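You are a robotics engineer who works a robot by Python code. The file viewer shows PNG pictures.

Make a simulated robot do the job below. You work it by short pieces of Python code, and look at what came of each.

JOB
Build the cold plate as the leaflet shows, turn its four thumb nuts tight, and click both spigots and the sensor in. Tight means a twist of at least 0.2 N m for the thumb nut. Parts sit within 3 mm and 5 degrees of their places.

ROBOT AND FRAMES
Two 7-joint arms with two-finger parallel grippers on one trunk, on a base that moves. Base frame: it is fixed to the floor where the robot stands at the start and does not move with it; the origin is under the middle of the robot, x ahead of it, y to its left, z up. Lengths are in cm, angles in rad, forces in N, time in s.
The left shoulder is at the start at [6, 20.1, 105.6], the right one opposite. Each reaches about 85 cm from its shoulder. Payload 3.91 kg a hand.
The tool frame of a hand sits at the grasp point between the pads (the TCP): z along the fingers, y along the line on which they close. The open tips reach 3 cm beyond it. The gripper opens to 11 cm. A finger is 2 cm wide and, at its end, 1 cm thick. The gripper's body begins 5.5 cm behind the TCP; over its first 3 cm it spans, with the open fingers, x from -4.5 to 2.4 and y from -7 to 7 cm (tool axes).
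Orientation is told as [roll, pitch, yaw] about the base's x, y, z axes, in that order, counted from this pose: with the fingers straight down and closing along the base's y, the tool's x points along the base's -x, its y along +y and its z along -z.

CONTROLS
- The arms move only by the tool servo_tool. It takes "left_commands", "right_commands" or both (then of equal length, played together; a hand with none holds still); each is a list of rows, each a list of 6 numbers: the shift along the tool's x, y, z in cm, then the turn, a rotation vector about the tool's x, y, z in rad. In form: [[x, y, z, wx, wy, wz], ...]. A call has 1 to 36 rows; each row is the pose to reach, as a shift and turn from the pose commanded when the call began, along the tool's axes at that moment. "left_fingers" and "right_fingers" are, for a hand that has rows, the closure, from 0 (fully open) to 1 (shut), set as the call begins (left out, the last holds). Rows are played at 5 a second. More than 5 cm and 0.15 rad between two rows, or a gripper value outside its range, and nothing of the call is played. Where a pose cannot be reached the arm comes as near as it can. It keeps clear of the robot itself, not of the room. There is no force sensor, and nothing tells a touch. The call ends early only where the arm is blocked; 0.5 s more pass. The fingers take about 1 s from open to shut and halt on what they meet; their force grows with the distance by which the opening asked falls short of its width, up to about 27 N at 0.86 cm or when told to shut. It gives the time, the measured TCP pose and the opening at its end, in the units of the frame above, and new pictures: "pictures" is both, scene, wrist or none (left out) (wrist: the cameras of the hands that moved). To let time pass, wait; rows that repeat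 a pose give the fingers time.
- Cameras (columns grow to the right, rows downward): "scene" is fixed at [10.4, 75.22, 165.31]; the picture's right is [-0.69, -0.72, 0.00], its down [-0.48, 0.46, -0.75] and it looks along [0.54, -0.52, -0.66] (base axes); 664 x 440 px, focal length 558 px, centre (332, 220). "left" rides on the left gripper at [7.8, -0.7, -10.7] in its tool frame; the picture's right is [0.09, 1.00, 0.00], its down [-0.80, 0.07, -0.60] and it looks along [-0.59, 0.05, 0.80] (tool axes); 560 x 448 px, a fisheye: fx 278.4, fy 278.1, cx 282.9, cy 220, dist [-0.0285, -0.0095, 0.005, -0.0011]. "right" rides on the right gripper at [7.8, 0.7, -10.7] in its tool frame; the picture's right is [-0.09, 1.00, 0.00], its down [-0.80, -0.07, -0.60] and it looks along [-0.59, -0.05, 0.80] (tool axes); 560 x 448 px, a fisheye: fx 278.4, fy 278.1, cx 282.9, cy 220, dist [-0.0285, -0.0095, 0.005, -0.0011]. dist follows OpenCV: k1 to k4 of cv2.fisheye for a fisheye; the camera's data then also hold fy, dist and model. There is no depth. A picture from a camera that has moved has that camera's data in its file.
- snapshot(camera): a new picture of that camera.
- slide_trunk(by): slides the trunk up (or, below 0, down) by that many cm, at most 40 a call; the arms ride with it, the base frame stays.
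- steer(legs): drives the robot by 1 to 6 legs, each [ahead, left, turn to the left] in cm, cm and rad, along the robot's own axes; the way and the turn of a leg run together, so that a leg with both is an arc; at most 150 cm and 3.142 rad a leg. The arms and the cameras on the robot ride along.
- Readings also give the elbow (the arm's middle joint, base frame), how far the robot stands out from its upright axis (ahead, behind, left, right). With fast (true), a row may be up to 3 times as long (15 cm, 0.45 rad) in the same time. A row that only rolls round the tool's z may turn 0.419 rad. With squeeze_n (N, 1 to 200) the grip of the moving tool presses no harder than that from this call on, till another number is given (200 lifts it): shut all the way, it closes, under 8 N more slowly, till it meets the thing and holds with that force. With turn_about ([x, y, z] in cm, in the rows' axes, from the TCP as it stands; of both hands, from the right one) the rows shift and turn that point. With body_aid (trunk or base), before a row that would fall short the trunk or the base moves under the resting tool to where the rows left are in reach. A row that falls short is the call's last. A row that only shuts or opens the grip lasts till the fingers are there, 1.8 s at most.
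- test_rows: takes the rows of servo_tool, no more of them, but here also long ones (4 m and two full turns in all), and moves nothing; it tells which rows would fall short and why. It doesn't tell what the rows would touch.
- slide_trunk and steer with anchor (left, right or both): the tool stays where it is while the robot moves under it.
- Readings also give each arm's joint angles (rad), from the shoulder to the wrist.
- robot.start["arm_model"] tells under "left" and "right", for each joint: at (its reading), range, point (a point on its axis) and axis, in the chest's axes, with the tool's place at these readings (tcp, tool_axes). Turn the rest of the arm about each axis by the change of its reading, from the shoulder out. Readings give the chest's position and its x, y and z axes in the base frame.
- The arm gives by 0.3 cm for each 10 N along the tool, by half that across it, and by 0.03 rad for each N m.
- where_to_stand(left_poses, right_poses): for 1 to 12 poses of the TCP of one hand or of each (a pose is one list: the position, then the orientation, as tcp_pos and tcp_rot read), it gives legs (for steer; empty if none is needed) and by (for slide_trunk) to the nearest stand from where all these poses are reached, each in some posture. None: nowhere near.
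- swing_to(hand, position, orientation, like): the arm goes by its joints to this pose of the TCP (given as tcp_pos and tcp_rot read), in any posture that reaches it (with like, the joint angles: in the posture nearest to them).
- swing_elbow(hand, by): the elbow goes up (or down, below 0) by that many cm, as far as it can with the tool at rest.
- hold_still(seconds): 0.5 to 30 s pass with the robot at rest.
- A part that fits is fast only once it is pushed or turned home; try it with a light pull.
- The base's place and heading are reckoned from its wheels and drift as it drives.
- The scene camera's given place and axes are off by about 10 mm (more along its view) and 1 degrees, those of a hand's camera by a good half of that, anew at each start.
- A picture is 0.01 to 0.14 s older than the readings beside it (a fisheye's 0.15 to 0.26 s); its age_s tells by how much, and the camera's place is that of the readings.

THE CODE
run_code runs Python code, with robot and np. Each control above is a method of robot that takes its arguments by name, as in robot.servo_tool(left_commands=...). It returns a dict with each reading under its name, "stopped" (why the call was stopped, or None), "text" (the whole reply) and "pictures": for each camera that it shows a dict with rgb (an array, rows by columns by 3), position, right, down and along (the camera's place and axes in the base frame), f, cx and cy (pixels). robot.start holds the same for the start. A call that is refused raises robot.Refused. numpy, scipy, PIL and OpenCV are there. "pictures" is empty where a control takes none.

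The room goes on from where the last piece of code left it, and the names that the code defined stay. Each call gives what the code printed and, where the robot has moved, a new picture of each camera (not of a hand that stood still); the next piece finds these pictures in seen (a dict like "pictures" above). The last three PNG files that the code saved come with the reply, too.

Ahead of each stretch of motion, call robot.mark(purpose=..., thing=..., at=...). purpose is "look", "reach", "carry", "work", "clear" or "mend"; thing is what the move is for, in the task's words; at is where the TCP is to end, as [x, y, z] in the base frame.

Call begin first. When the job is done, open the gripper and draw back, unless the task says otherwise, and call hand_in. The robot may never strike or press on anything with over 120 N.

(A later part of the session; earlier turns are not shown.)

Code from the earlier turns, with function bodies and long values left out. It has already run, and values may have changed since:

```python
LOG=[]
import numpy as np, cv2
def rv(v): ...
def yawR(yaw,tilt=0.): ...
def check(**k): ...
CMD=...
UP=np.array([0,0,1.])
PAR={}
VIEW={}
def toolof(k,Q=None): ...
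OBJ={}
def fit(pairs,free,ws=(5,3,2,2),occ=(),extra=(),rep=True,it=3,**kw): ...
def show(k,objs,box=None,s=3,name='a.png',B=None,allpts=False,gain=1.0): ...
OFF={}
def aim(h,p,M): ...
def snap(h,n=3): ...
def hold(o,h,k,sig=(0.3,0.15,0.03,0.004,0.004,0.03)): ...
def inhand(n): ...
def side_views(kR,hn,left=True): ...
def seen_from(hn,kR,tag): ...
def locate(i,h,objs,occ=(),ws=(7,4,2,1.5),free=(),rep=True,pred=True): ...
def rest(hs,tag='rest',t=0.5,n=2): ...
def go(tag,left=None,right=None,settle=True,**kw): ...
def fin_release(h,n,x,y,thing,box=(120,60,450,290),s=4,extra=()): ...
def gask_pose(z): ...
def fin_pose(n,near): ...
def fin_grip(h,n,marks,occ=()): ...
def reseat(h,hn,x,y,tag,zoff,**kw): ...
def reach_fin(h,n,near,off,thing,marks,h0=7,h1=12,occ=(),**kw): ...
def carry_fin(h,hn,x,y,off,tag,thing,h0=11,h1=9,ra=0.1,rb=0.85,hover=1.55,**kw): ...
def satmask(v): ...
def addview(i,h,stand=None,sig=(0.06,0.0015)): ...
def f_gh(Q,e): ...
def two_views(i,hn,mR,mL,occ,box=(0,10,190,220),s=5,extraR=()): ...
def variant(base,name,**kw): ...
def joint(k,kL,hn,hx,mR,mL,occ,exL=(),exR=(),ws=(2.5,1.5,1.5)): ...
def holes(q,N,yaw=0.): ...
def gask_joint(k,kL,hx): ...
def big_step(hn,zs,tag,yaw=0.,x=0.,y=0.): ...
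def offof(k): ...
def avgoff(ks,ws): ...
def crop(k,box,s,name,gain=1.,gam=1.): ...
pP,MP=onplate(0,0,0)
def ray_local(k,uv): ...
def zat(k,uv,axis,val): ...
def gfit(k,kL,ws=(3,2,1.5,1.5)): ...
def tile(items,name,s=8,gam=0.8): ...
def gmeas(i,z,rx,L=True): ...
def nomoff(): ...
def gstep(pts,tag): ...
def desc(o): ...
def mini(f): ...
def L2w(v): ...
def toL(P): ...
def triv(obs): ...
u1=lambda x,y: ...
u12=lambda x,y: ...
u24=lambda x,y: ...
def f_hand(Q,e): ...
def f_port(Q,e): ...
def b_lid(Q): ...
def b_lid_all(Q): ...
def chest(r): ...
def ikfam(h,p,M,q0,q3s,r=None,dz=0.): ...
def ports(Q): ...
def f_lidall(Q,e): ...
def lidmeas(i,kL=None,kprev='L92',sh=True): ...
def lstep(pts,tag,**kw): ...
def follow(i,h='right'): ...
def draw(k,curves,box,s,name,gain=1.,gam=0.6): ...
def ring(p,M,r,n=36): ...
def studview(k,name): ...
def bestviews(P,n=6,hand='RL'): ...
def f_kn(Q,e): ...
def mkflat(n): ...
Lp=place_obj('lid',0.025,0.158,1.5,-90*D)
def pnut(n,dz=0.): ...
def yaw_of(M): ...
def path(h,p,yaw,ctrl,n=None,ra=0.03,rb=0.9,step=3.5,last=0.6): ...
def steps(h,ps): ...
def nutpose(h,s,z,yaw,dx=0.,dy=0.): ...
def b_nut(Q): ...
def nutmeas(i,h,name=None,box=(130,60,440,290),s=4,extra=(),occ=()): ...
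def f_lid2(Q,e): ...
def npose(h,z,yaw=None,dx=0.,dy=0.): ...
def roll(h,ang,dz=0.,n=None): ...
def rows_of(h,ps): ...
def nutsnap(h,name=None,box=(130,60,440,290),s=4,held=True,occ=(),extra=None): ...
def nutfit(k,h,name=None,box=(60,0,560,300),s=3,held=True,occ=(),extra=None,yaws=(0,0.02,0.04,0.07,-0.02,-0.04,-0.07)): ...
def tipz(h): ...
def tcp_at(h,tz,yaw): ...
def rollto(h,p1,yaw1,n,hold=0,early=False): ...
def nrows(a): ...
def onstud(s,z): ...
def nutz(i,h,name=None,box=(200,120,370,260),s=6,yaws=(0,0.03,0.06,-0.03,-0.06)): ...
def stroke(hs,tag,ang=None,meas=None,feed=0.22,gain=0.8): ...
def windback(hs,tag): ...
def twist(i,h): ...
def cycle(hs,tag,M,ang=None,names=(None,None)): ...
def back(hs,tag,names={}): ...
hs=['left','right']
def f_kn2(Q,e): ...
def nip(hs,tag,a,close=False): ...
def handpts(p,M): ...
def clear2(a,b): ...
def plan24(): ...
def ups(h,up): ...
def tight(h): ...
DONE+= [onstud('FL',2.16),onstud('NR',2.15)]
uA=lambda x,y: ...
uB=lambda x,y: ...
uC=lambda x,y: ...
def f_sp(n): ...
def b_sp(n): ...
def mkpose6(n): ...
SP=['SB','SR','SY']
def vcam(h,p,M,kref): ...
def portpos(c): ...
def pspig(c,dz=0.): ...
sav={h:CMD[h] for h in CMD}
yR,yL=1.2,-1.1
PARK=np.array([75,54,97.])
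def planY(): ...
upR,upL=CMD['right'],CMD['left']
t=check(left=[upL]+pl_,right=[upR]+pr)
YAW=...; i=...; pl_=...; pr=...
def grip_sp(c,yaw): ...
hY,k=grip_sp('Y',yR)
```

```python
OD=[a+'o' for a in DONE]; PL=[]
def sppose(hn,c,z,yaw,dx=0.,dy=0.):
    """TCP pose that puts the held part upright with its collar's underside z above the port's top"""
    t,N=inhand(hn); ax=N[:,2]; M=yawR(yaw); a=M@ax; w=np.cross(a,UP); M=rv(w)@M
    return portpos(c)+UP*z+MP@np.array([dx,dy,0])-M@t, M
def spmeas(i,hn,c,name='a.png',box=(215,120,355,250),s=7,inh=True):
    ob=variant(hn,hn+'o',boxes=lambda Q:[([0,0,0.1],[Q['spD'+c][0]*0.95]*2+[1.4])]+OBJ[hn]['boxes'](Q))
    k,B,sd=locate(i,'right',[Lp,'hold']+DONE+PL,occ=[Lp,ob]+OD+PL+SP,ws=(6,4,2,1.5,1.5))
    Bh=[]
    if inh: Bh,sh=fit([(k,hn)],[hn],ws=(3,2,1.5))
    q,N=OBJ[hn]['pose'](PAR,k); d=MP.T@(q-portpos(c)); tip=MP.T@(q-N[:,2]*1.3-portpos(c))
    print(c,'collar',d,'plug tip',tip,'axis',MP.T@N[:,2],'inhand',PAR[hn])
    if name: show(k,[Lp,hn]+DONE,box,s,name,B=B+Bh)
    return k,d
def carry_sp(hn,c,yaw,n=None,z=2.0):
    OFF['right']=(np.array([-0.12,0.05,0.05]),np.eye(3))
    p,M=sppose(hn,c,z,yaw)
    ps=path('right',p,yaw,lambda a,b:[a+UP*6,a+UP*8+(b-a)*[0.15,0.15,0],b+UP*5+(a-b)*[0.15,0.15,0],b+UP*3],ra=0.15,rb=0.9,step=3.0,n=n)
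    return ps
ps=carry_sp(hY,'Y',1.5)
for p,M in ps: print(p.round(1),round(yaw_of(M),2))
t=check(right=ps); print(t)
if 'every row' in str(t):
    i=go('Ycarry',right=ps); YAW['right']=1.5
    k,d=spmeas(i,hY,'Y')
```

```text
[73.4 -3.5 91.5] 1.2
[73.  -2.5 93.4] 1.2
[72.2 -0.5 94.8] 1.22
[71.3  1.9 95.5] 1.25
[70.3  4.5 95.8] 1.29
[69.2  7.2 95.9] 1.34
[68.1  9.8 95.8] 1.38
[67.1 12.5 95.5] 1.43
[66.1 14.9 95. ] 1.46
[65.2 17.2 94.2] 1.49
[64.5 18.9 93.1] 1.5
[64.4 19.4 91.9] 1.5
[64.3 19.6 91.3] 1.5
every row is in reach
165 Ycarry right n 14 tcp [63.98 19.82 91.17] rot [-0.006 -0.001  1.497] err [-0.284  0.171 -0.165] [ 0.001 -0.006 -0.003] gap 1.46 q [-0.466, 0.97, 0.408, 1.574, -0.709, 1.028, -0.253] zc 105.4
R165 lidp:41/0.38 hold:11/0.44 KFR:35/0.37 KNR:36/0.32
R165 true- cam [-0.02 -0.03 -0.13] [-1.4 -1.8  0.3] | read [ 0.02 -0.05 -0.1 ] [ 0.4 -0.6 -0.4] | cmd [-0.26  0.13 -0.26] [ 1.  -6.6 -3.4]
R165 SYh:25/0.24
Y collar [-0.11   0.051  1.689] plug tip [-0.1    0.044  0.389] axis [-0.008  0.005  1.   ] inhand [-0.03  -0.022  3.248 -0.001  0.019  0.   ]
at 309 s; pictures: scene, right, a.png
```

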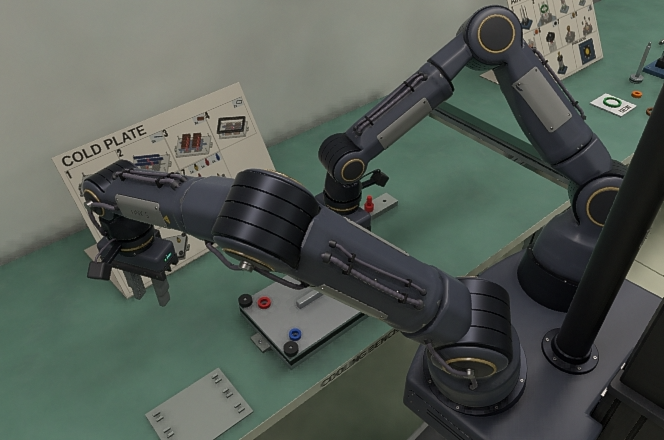

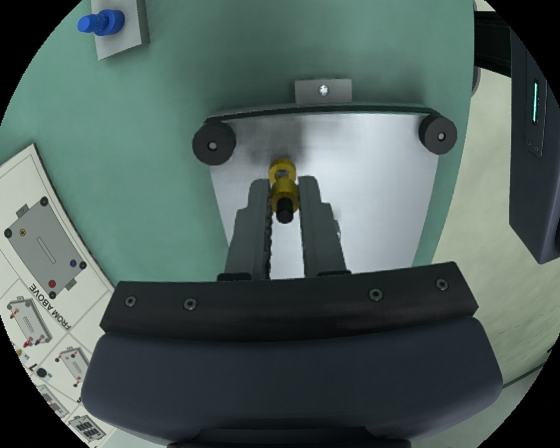

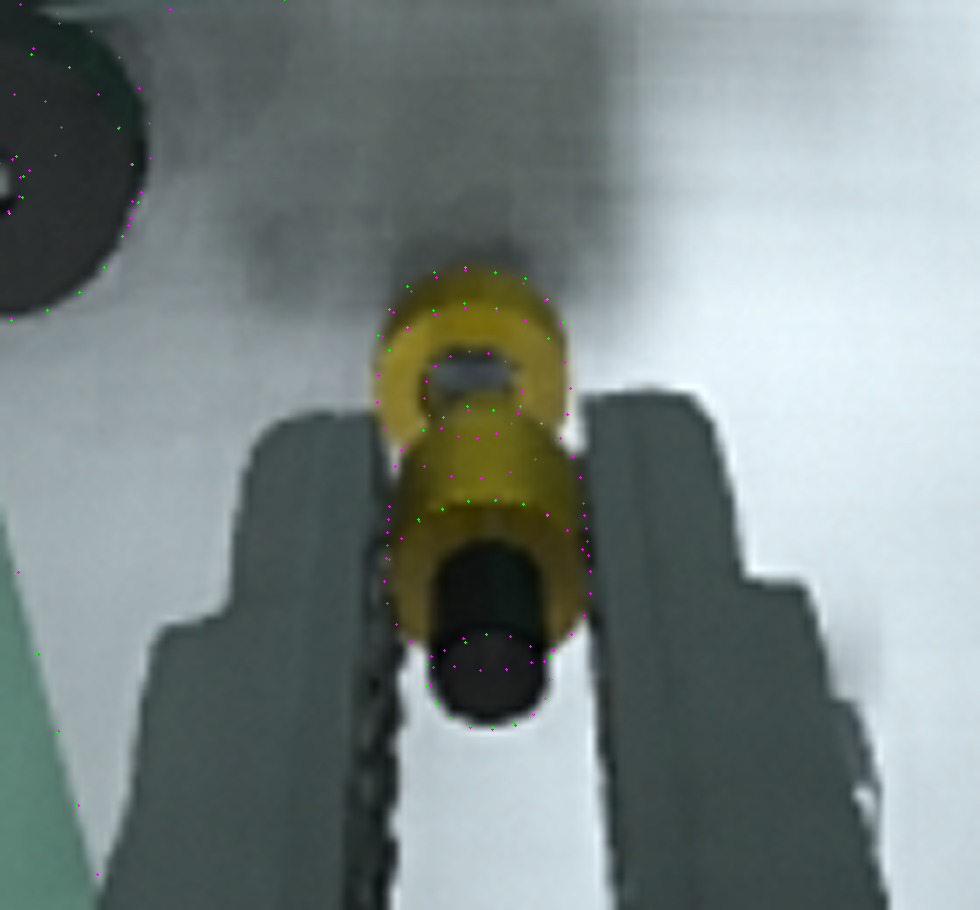

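```python
import inspect
k='R165'
print(VIEW[k]['i'], len(LOG))
show(k,[Lp,hY]+DONE,(215,120,355,250),7,'a.png')
crop(k,(215,120,355,250),7,'b.png',1.5,0.6)
for i in range(len(LOG)-8,len(LOG)):
    kk='R%d'%i
    if kk in VIEW: print(kk, offof(kk), LOG[i]['cmd']['right'][0], LOG[i]['r']['right_tcp_pos'])
```

```text
165 166
R160 (array([-0.211,  0.054, -0.018]), array([ 0.004, -0.001,  0.003])) [53.799 17.701 88.89 ] [53.58, 17.78, 88.95]
R162 (array([-0.25 , -0.099,  0.002]), array([0.   , 0.   , 0.002])) [73.347 -3.764 87.091] [73.13, -3.86, 87.12]
R163 (array([-0.147, -0.02 , -0.071]), array([-0.001,  0.002,  0.005])) [73.495 -3.73  86.733] [73.28, -3.72, 86.69]
R164 (array([-0.137, -0.142, -0.103]), array([-0.002,  0.002,  0.005])) [73.495 -3.73  89.533] [73.24, -3.81, 89.59]
R165 (array([-0.265,  0.125, -0.261]), array([ 0.001, -0.007, -0.003])) [64.264 19.649 91.335] [63.98, 19.82, 91.17]
at 309 s; pictures: a.png, b.png
```

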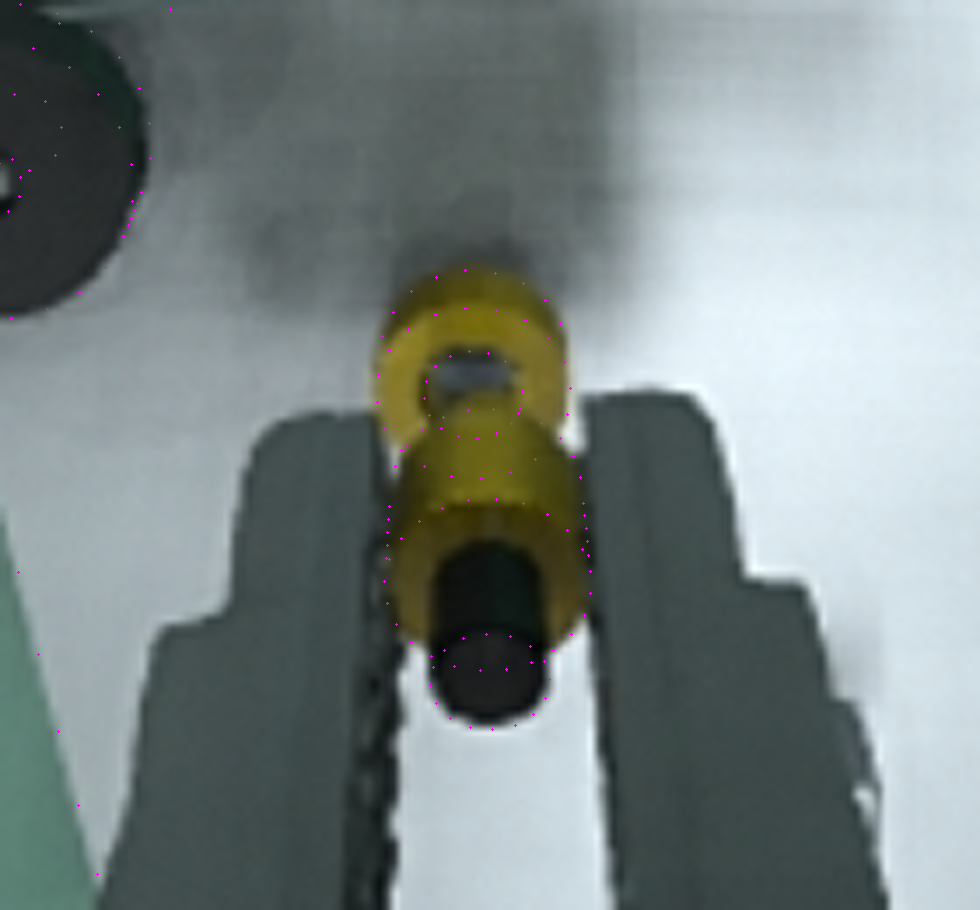

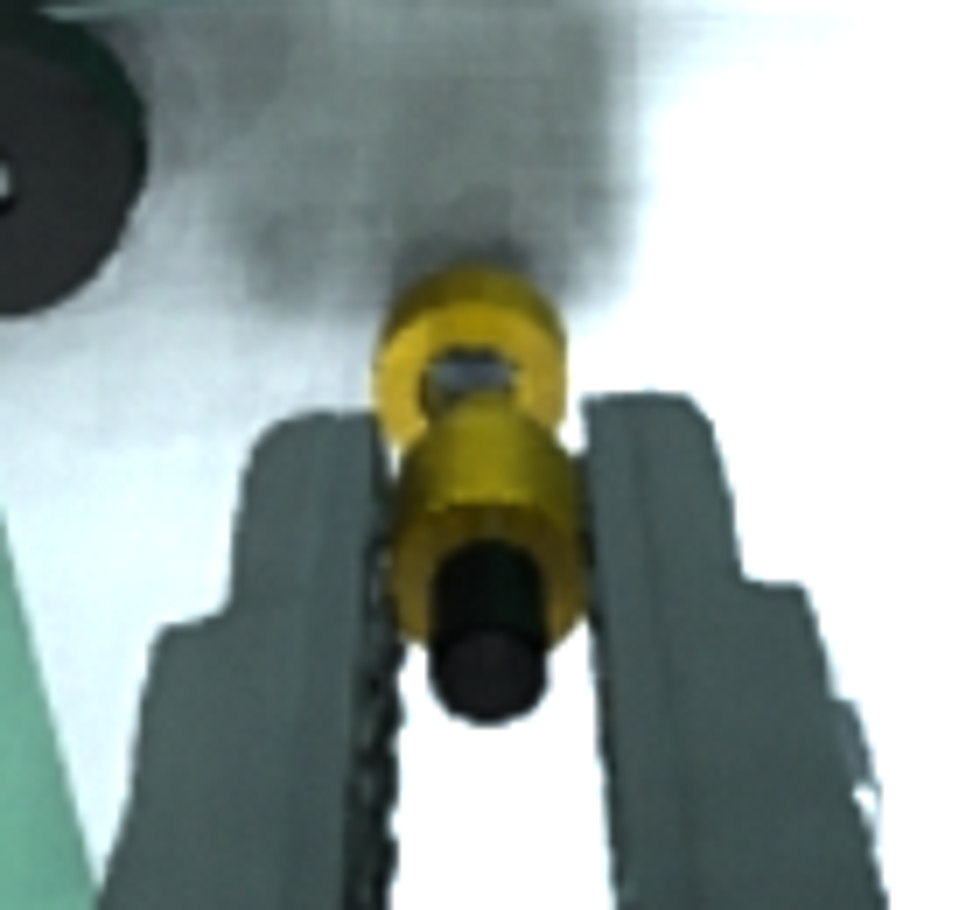

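```python
PAR[hY][3:5]=[0,0.006]
o=OFF['right']; OFF['right']=(np.array([-0.25,0.115,-0.22]),rv([0,-0.002,0]))
ps=[aim('right',*sppose(hY,'Y',z,1.5)) for z in (1.55,1.35)]
print(CMD['right'][0],[p for p,M in ps],steps('right',ps))
i=go('Ymouth',right=ps,pics='wrist')
k,d=spmeas(i,hY,'Y',inh=False)
crop(k,(235,130,335,230),9,'b.png',1.5,0.6)
print(offof(k))
```

```text
[64.264 19.649 91.335] [array([64.384, 19.622, 91.155]), array([64.384, 19.622, 90.955])] (np.float64(0.21743673451350193), np.float64(0.007145416029464859))
166 Ymouth right n 3 tcp [64.16 19.71 90.82] rot [0.002 0.008 1.499] err [-0.224  0.088 -0.135] [-0.002 -0.002 -0.001] gap 1.46 q [-0.464, 0.983, 0.407, 1.564, -0.707, 1.037, -0.26] zc 105.4
R166 lidp:39/0.35 hold:11/0.46 KFR:33/0.35 KNR:36/0.29
R166 true- cam [-0.03 -0.01  0.01] [-2.6 -2.4 -0.1] | read [-0.   -0.    0.07] [ 1.  -1.8 -1.8] | cmd [-0.23  0.09 -0.07] [-1.  -3.4 -2.8]
Y collar [ 0.031 -0.031  1.505] plug tip [ 0.033 -0.032  0.205] axis [-0.001  0.001  1.   ] inhand [-0.03  -0.022  3.248  0.     0.006  0.   ]
(array([-0.226,  0.086, -0.065]), array([-0.001, -0.003, -0.003]))
at 310 s; pictures: scene, right, a.png, b.png
```

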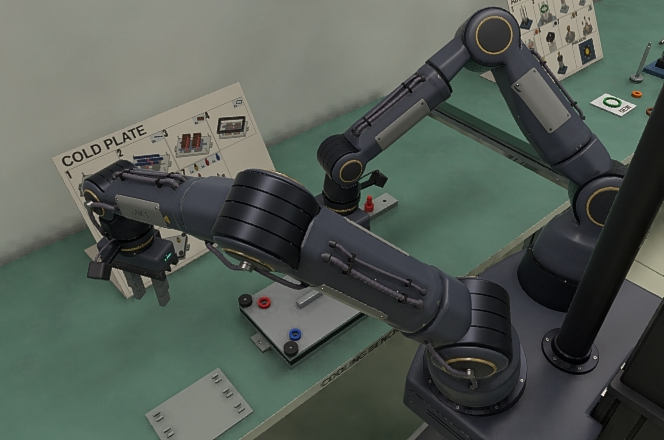

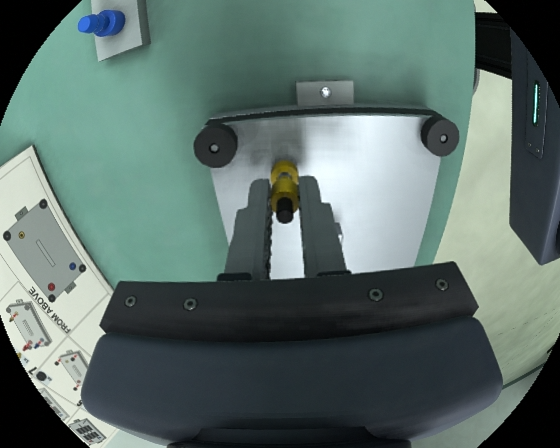

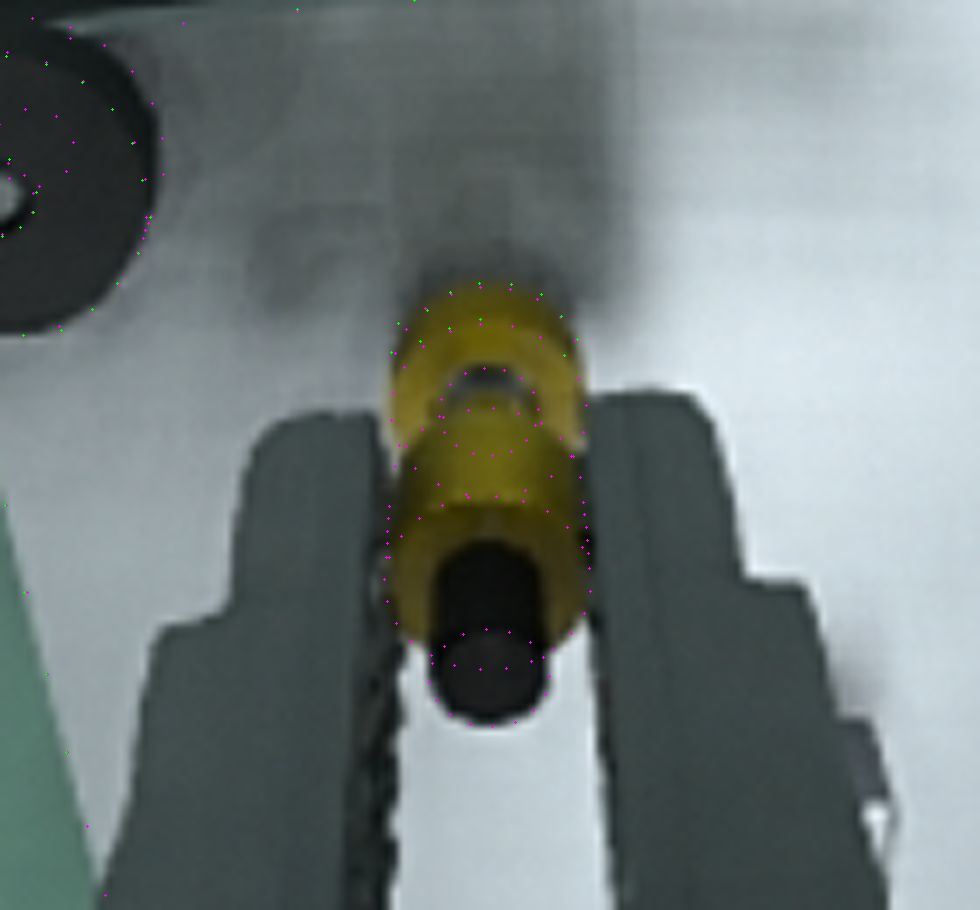

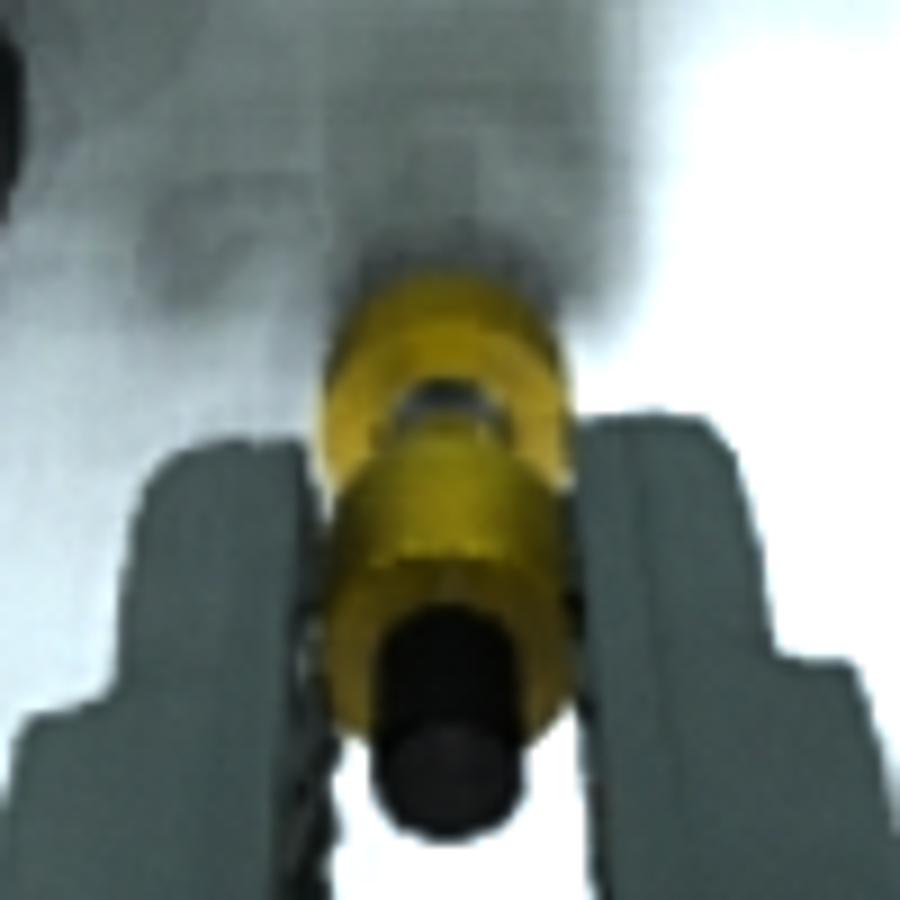

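```python
OFF['right']=(np.array([-0.23,0.09,-0.10]),rv([0,-0.002,0]))
robot.mark(purpose='work',thing='click the sensor into its port',at=[float(v) for v in sppose(hY,'Y',0,1.5)[0]])
ps=[aim('right',*sppose(hY,'Y',z,1.5)) for z in (1.25,1.0,0.75,0.5)]
i=go('Yin',right=ps,pics='wrist')
O0=OFF['right']
k,d=spmeas(i,hY,'Y',inh=False)
crop(k,(235,130,335,230),9,'b.png',1.5,0.6)
print(offof(k))
```

```text
167 Yin right n 5 tcp [64.19 19.72 90.1 ] rot [0.002 0.005 1.499] err [-0.174  0.073  0.115] [ 0.001 -0.002 -0.001] gap 1.46 q [-0.461, 0.993, 0.4, 1.569, -0.714, 1.016, -0.258] zc 105.4
R167 lidp:33/0.33 hold:10/0.58 KFR:33/0.39 KNR:36/0.28
R167 true- cam [-0.11 -0.02  0.04] [-3.1 -3.  -0.4] | read [-0.02  0.03  0.04] [-0.2 -1.9 -0.8] | cmd [-0.2   0.11  0.16] [ 0.7 -3.8 -1.8]
Y collar [0.037 0.021 0.76 ] plug tip [ 0.039  0.022 -0.54 ] axis [-0.002 -0.001  1.   ] inhand [-0.03  -0.022  3.248  0.     0.006  0.   ]
(array([-0.197,  0.106,  0.16 ]), array([ 0.001, -0.004, -0.002]))
at 311 s; pictures: scene, right, a.png, b.png
```

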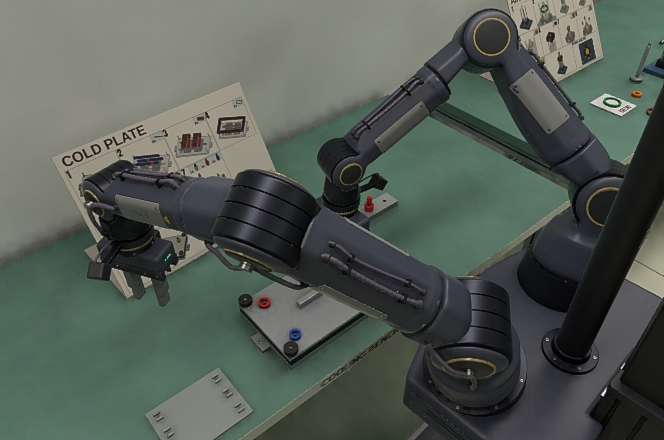

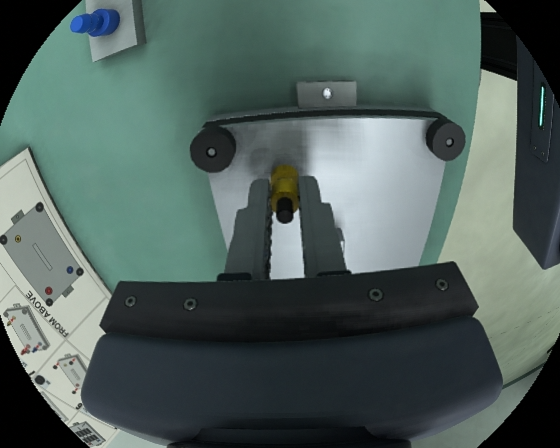

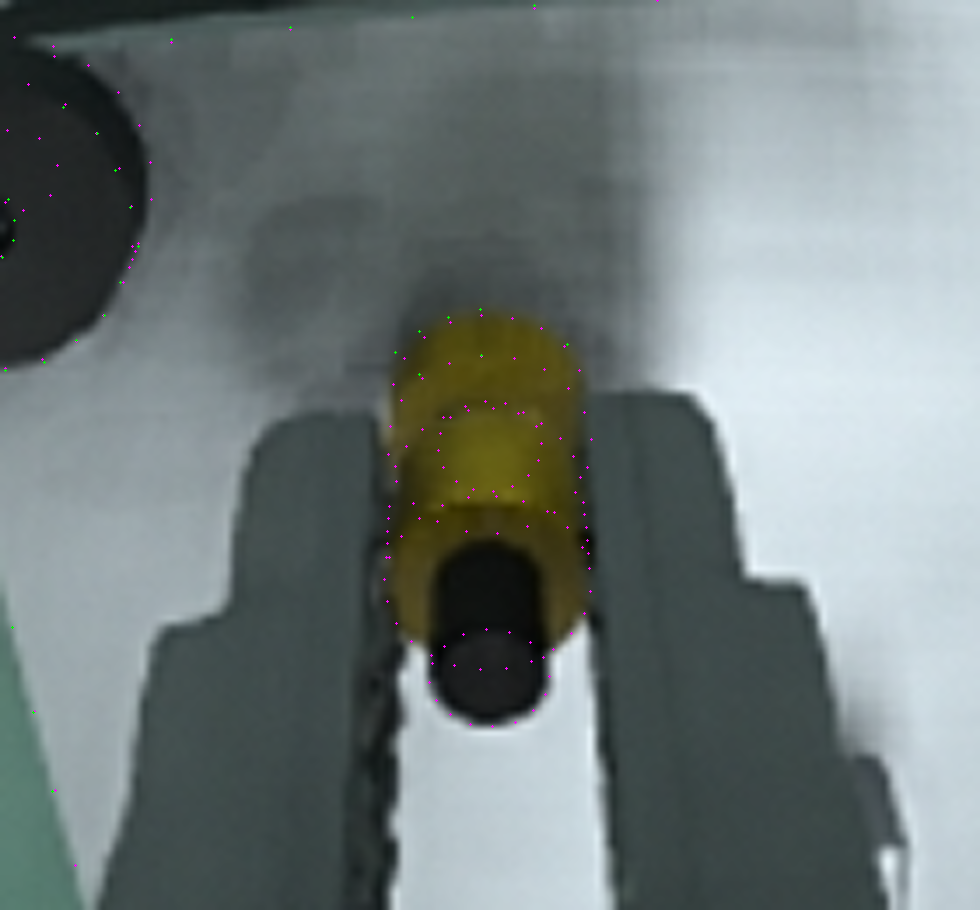

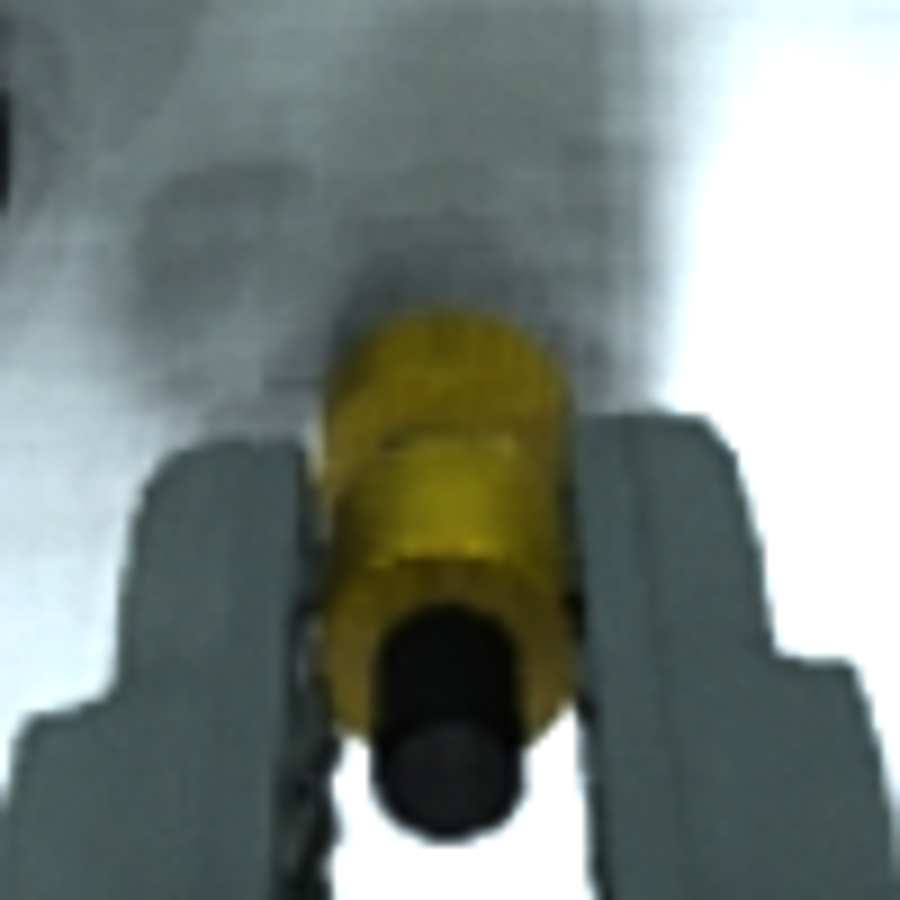

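```python
OFF['right']=(np.array([-0.21,0.10,0.0]),rv([0,-0.002,0]))
ps=[aim('right',*sppose(hY,'Y',z,1.5)) for z in (0.35,0.1,-0.15,-0.35,-0.5)]
i=go('Ypress',right=ps,pics='wrist')
O0=OFF['right']
k,d=spmeas(i,hY,'Y',inh=False)
crop(k,(235,130,335,230),9,'b.png',1.5,0.6)
print(offof(k)); OFF['right']=O0
```

```text
168 Ypress right n 6 tcp [64.23 19.77 89.34] rot [0.    0.002 1.497] err [-0.114  0.133  0.455] [ 0.004 -0.004 -0.003] gap 1.46 q [-0.45, 1.012, 0.408, 1.573, -0.742, 1.004, -0.239] zc 105.42
R168 lidp:29/0.36 hold:10/0.52 KFR:34/0.26 KNR:36/0.31
R168 true- cam [-0.11 -0.07 -0.13] [-1.9 -2.1 -0.1] | read [-0.08  0.01 -0.11] [ 0.1 -2.3 -0.3] | cmd [-0.19  0.14  0.35] [ 3.9 -6.4 -3.3]
Y collar [ 0.028  0.055 -0.153] plug tip [ 0.033  0.061 -1.453] axis [-0.004 -0.004  1.   ] inhand [-0.03  -0.022  3.248  0.     0.006  0.   ]
(array([-0.193,  0.141,  0.347]), array([ 0.004, -0.006, -0.003]))
at 313 s; pictures: scene, right, a.png, b.png
```

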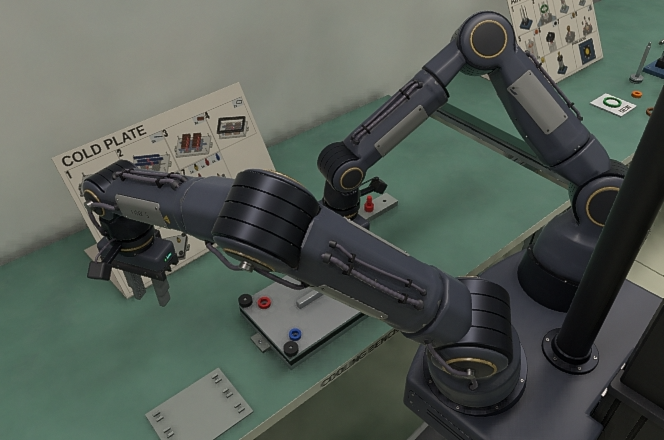

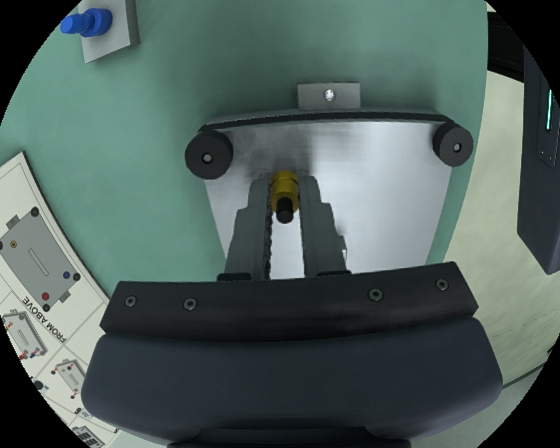

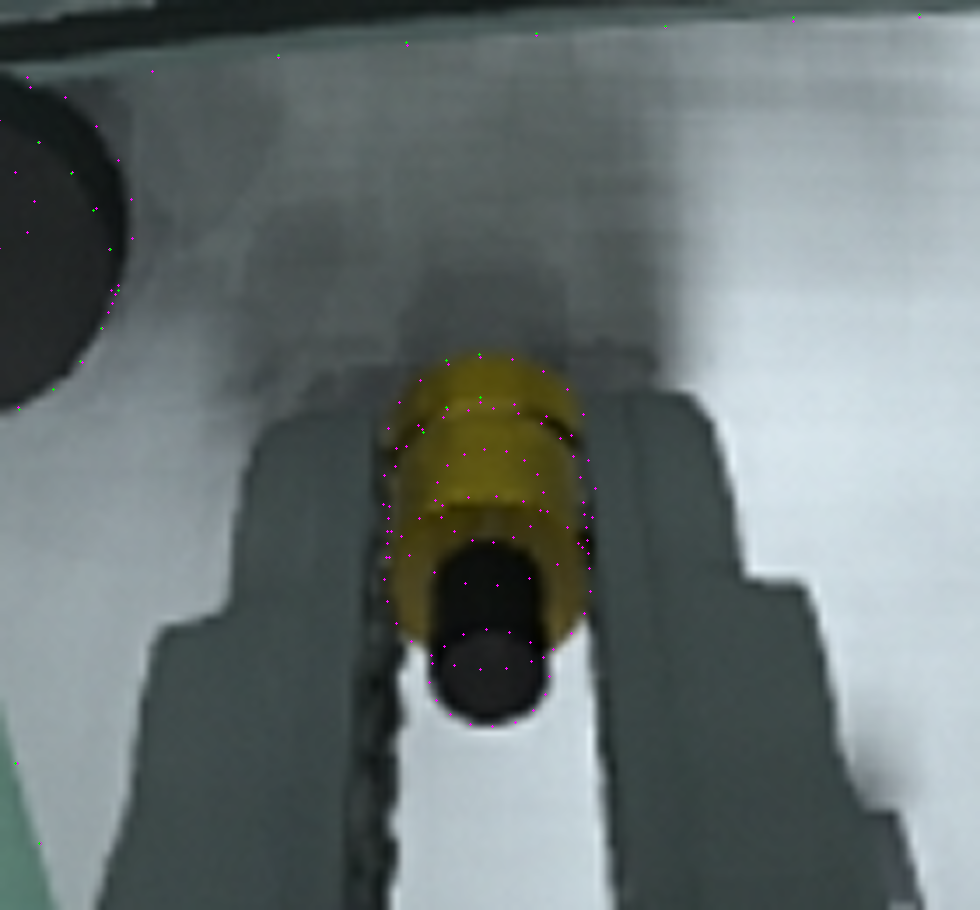

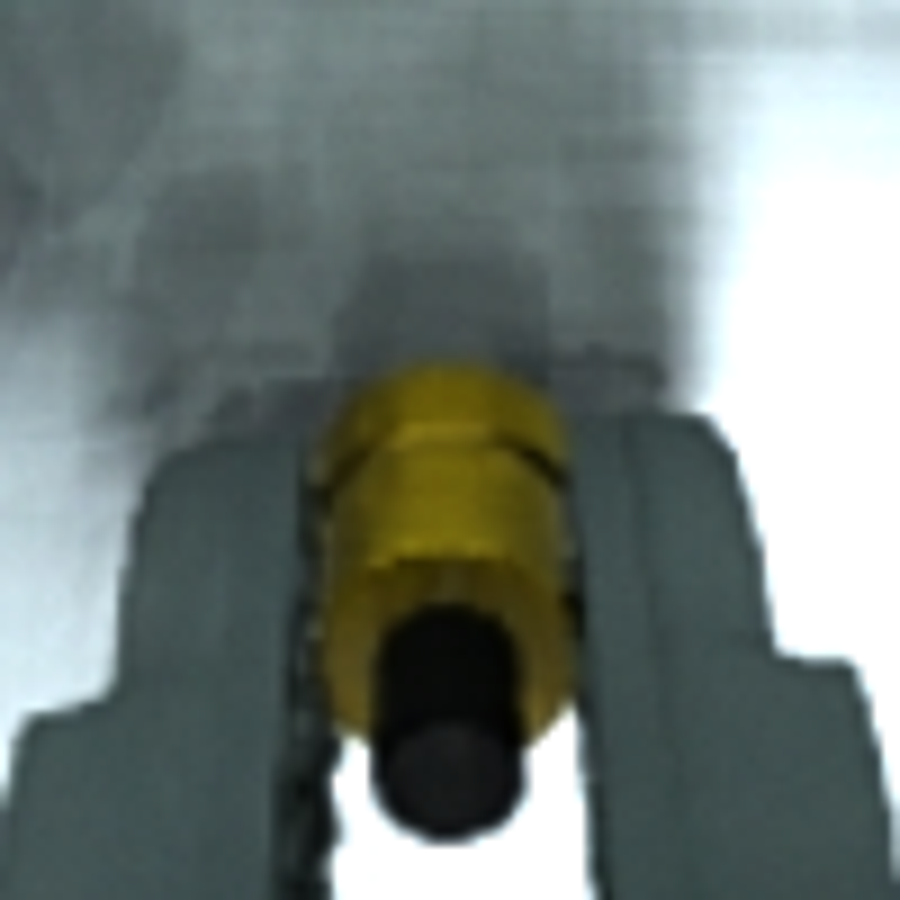

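```python
ps=[aim('right',*sppose(hY,'Y',z,1.5)) for z in (-0.7,-0.9)]
i=go('Ypress2',right=ps,pics='wrist')
O0=OFF['right']
k,d=spmeas(i,hY,'Y',inh=False)
crop(k,(235,130,335,230),9,'b.png',1.5,0.6)
print(offof(k)); OFF['right']=O0
```

```text
169 Ypress2 right n 3 tcp [64.22 19.78 89.34] rot [0.    0.003 1.497] err [-0.124  0.143  0.855] [ 0.003 -0.004 -0.003] gap 1.46 q [-0.452, 1.016, 0.408, 1.569, -0.742, 1.005, -0.239] zc 105.56
R169 lidp:30/0.38 hold:10/0.54 KFR:33/0.25 KNR:36/0.29
R169 true- cam [-0.11 -0.07 -0.14] [-1.7 -1.3  0.1] | read [-0.07  0.   -0.12] [ 0.1 -2.4 -0. ] | cmd [-0.19  0.15  0.74] [ 2.9 -6.4 -3. ]
Y collar [ 0.029  0.057 -0.162] plug tip [ 0.034  0.061 -1.462] axis [-0.004 -0.003  1.   ] inhand [-0.03  -0.022  3.248  0.     0.006  0.   ]
(array([-0.192,  0.146,  0.738]), array([ 0.003, -0.006, -0.003]))
at 313 s; pictures: scene, a.png, b.png
```

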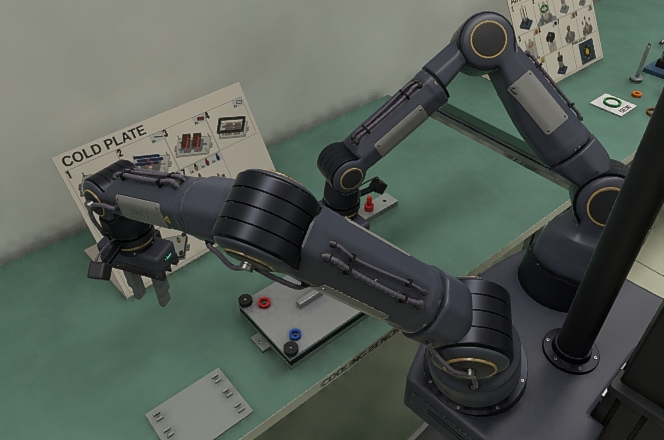

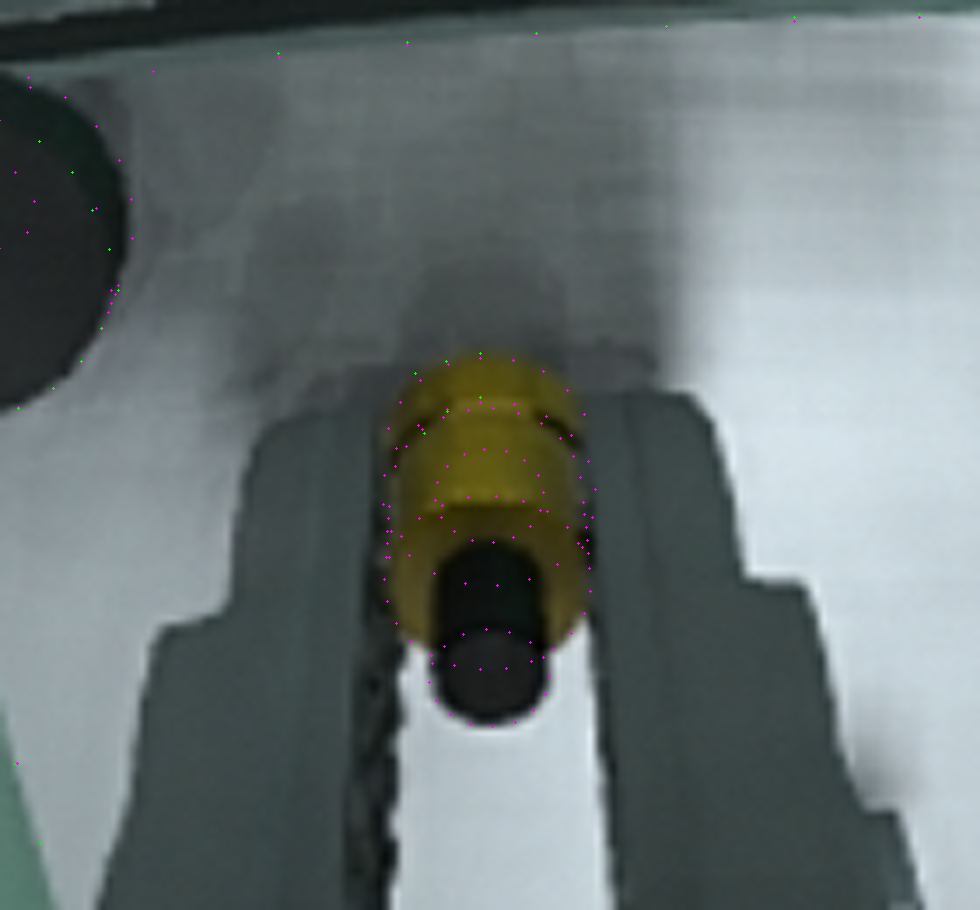

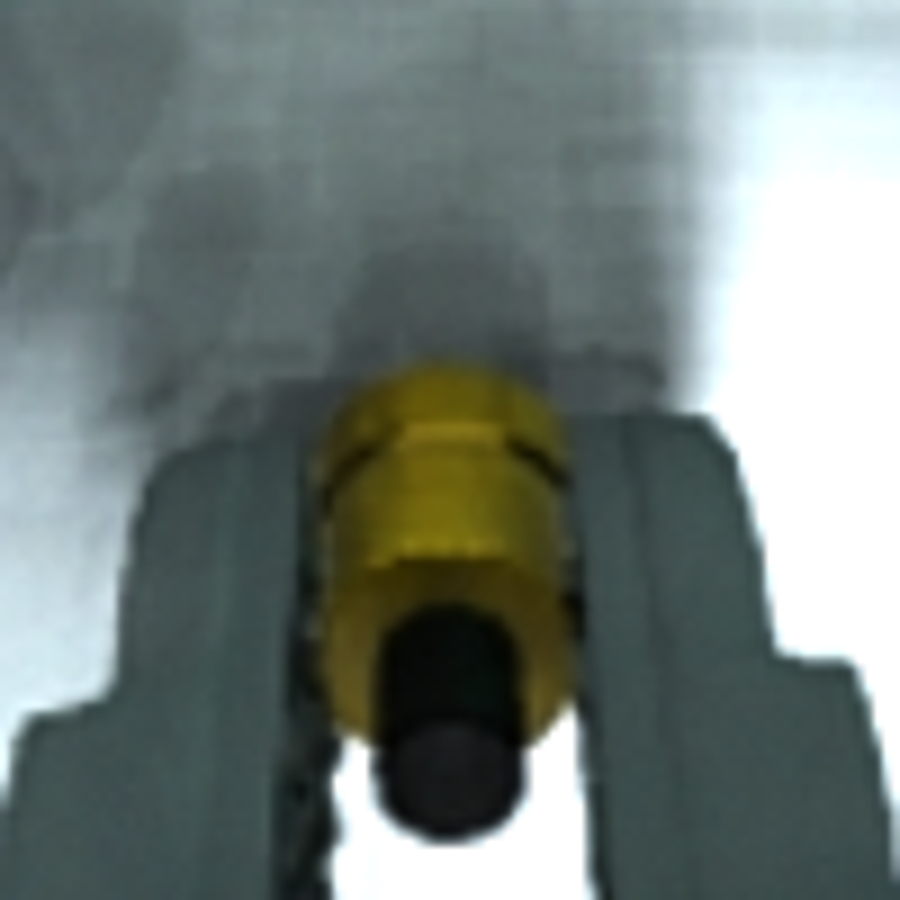

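```python
ps=[aim('right',*sppose(hY,'Y',z,1.5)) for z in (-0.4,0.0,0.25,0.4)]
i=go('Ypull',right=ps,pics='wrist')
O0=OFF['right']
k,d=spmeas(i,hY,'Y',inh=False)
crop(k,(235,130,335,230),9,'b.png',1.5,0.6)
print(offof(k)); OFF['right']=O0
```

```text
170 Ypull right n 5 tcp [64.26 19.71 89.79] rot [0.002 0.002 1.497] err [-0.084  0.073  0.005] [ 0.004 -0.002 -0.003] gap 1.46 q [-0.45, 1.004, 0.412, 1.573, -0.735, 1.012, -0.243] zc 105.48
R170 lidp:32/0.37 hold:10/0.59 KFR:32/0.37 KNR:36/0.25
R170 true- cam [-0.1  -0.   -0.32] [-2.9 -3.3  0.5] | read [-0.11  0.04 -0.36] [-1.1 -3.7  0.2] | cmd [-0.19  0.11 -0.35] [ 2.8 -5.9 -2.8]
Y collar [0.027 0.024 0.048] plug tip [ 0.032  0.028 -1.252] axis [-0.004 -0.003  1.   ] inhand [-0.03  -0.022  3.248  0.     0.006  0.   ]
(array([-0.194,  0.113, -0.352]), array([ 0.003, -0.006, -0.003]))
at 314 s; pictures: scene, right, a.png, b.png
```

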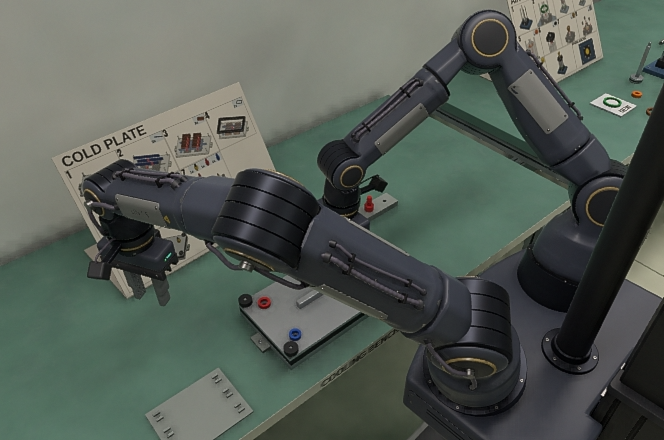

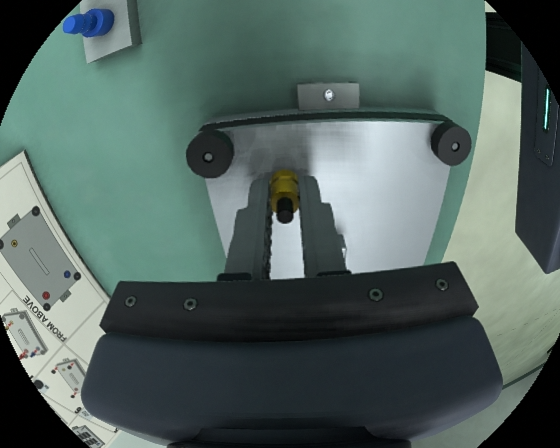

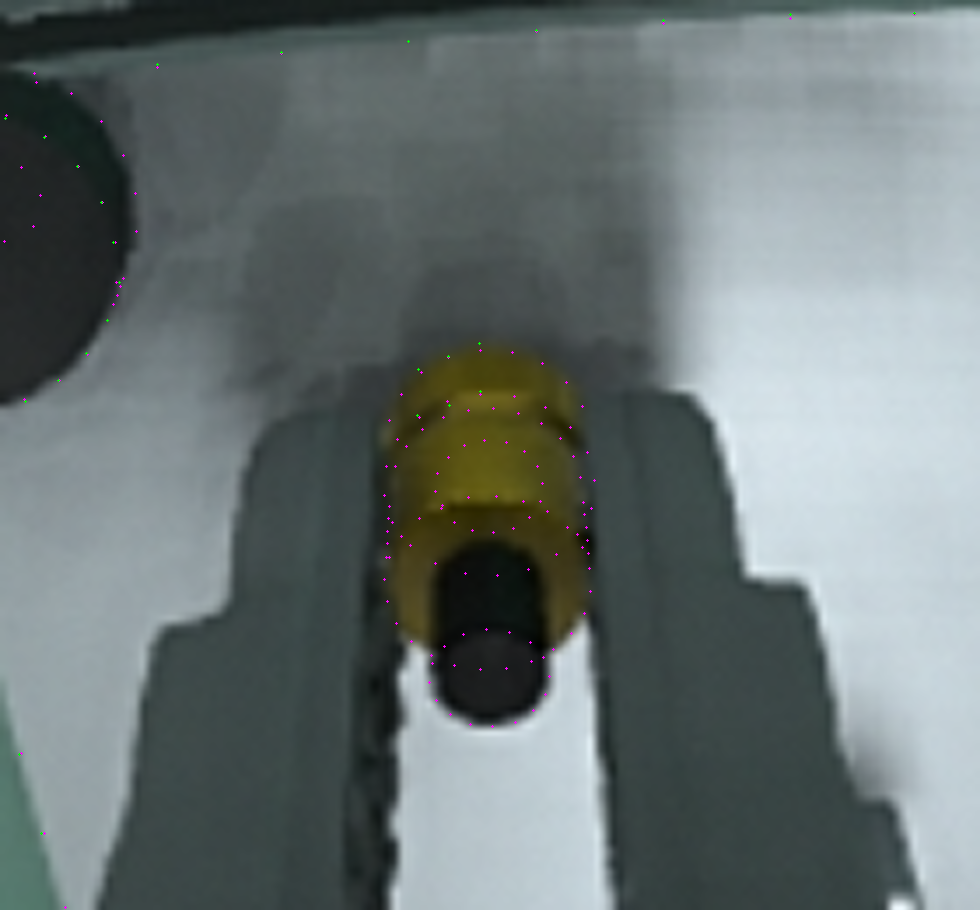

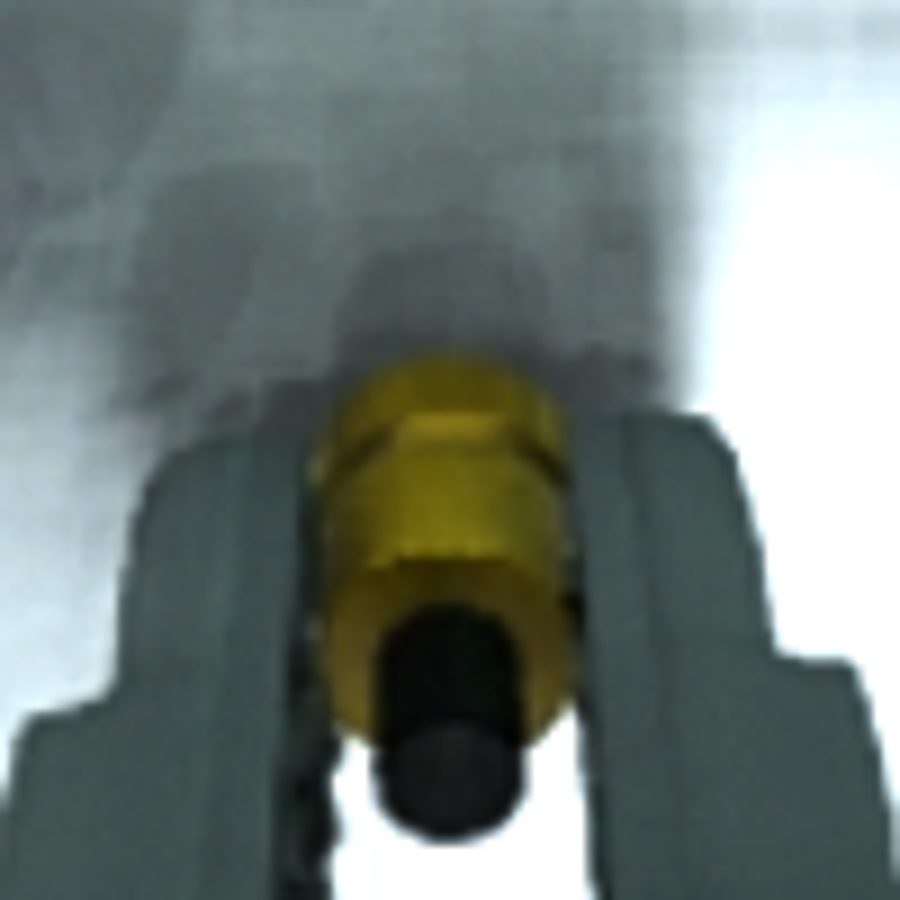

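```python
O0=OFF['right']
ks=snap('right',5); i=len(LOG)-1
k,d=spmeas(i,hY,'Y',inh=False,name=None)
OFF['right']=O0
tile([('R167',(285,185),25),('R168',(285,185),25),('R169',(285,185),25),(k,(285,185),25)],'a.png',gam=0.55)
kl=snap('left',5)
crop(kl,(0,100,280,324),4,'b.png',1.2,0.7)
print(toolof('R168')[0],toolof('R169')[0],toolof('R170')[0],toolof(k)[0],portpos('Y'))
```

```text
R171 lidp:32/0.39 hold:10/0.61 KFR:32/0.34 KNR:36/0.27
R171 true- cam [-0.1  -0.   -0.32] [-2.9 -3.3  0.5] | read [-0.11  0.04 -0.36] [-1.1 -3.7  0.1] | cmd [-0.19  0.11 -0.35] [ 2.8 -5.8 -2.9]
Y collar [0.027 0.024 0.047] plug tip [ 0.031  0.028 -1.253] axis [-0.004 -0.003  1.   ] inhand [-0.03  -0.022  3.248  0.     0.006  0.   ]
[64.152 19.778 89.232] [64.152 19.783 89.223] [64.151 19.751 89.433] [64.15  19.751 89.432] [64.151 19.748 86.137]
at 314 s; pictures: a.png, b.png
```

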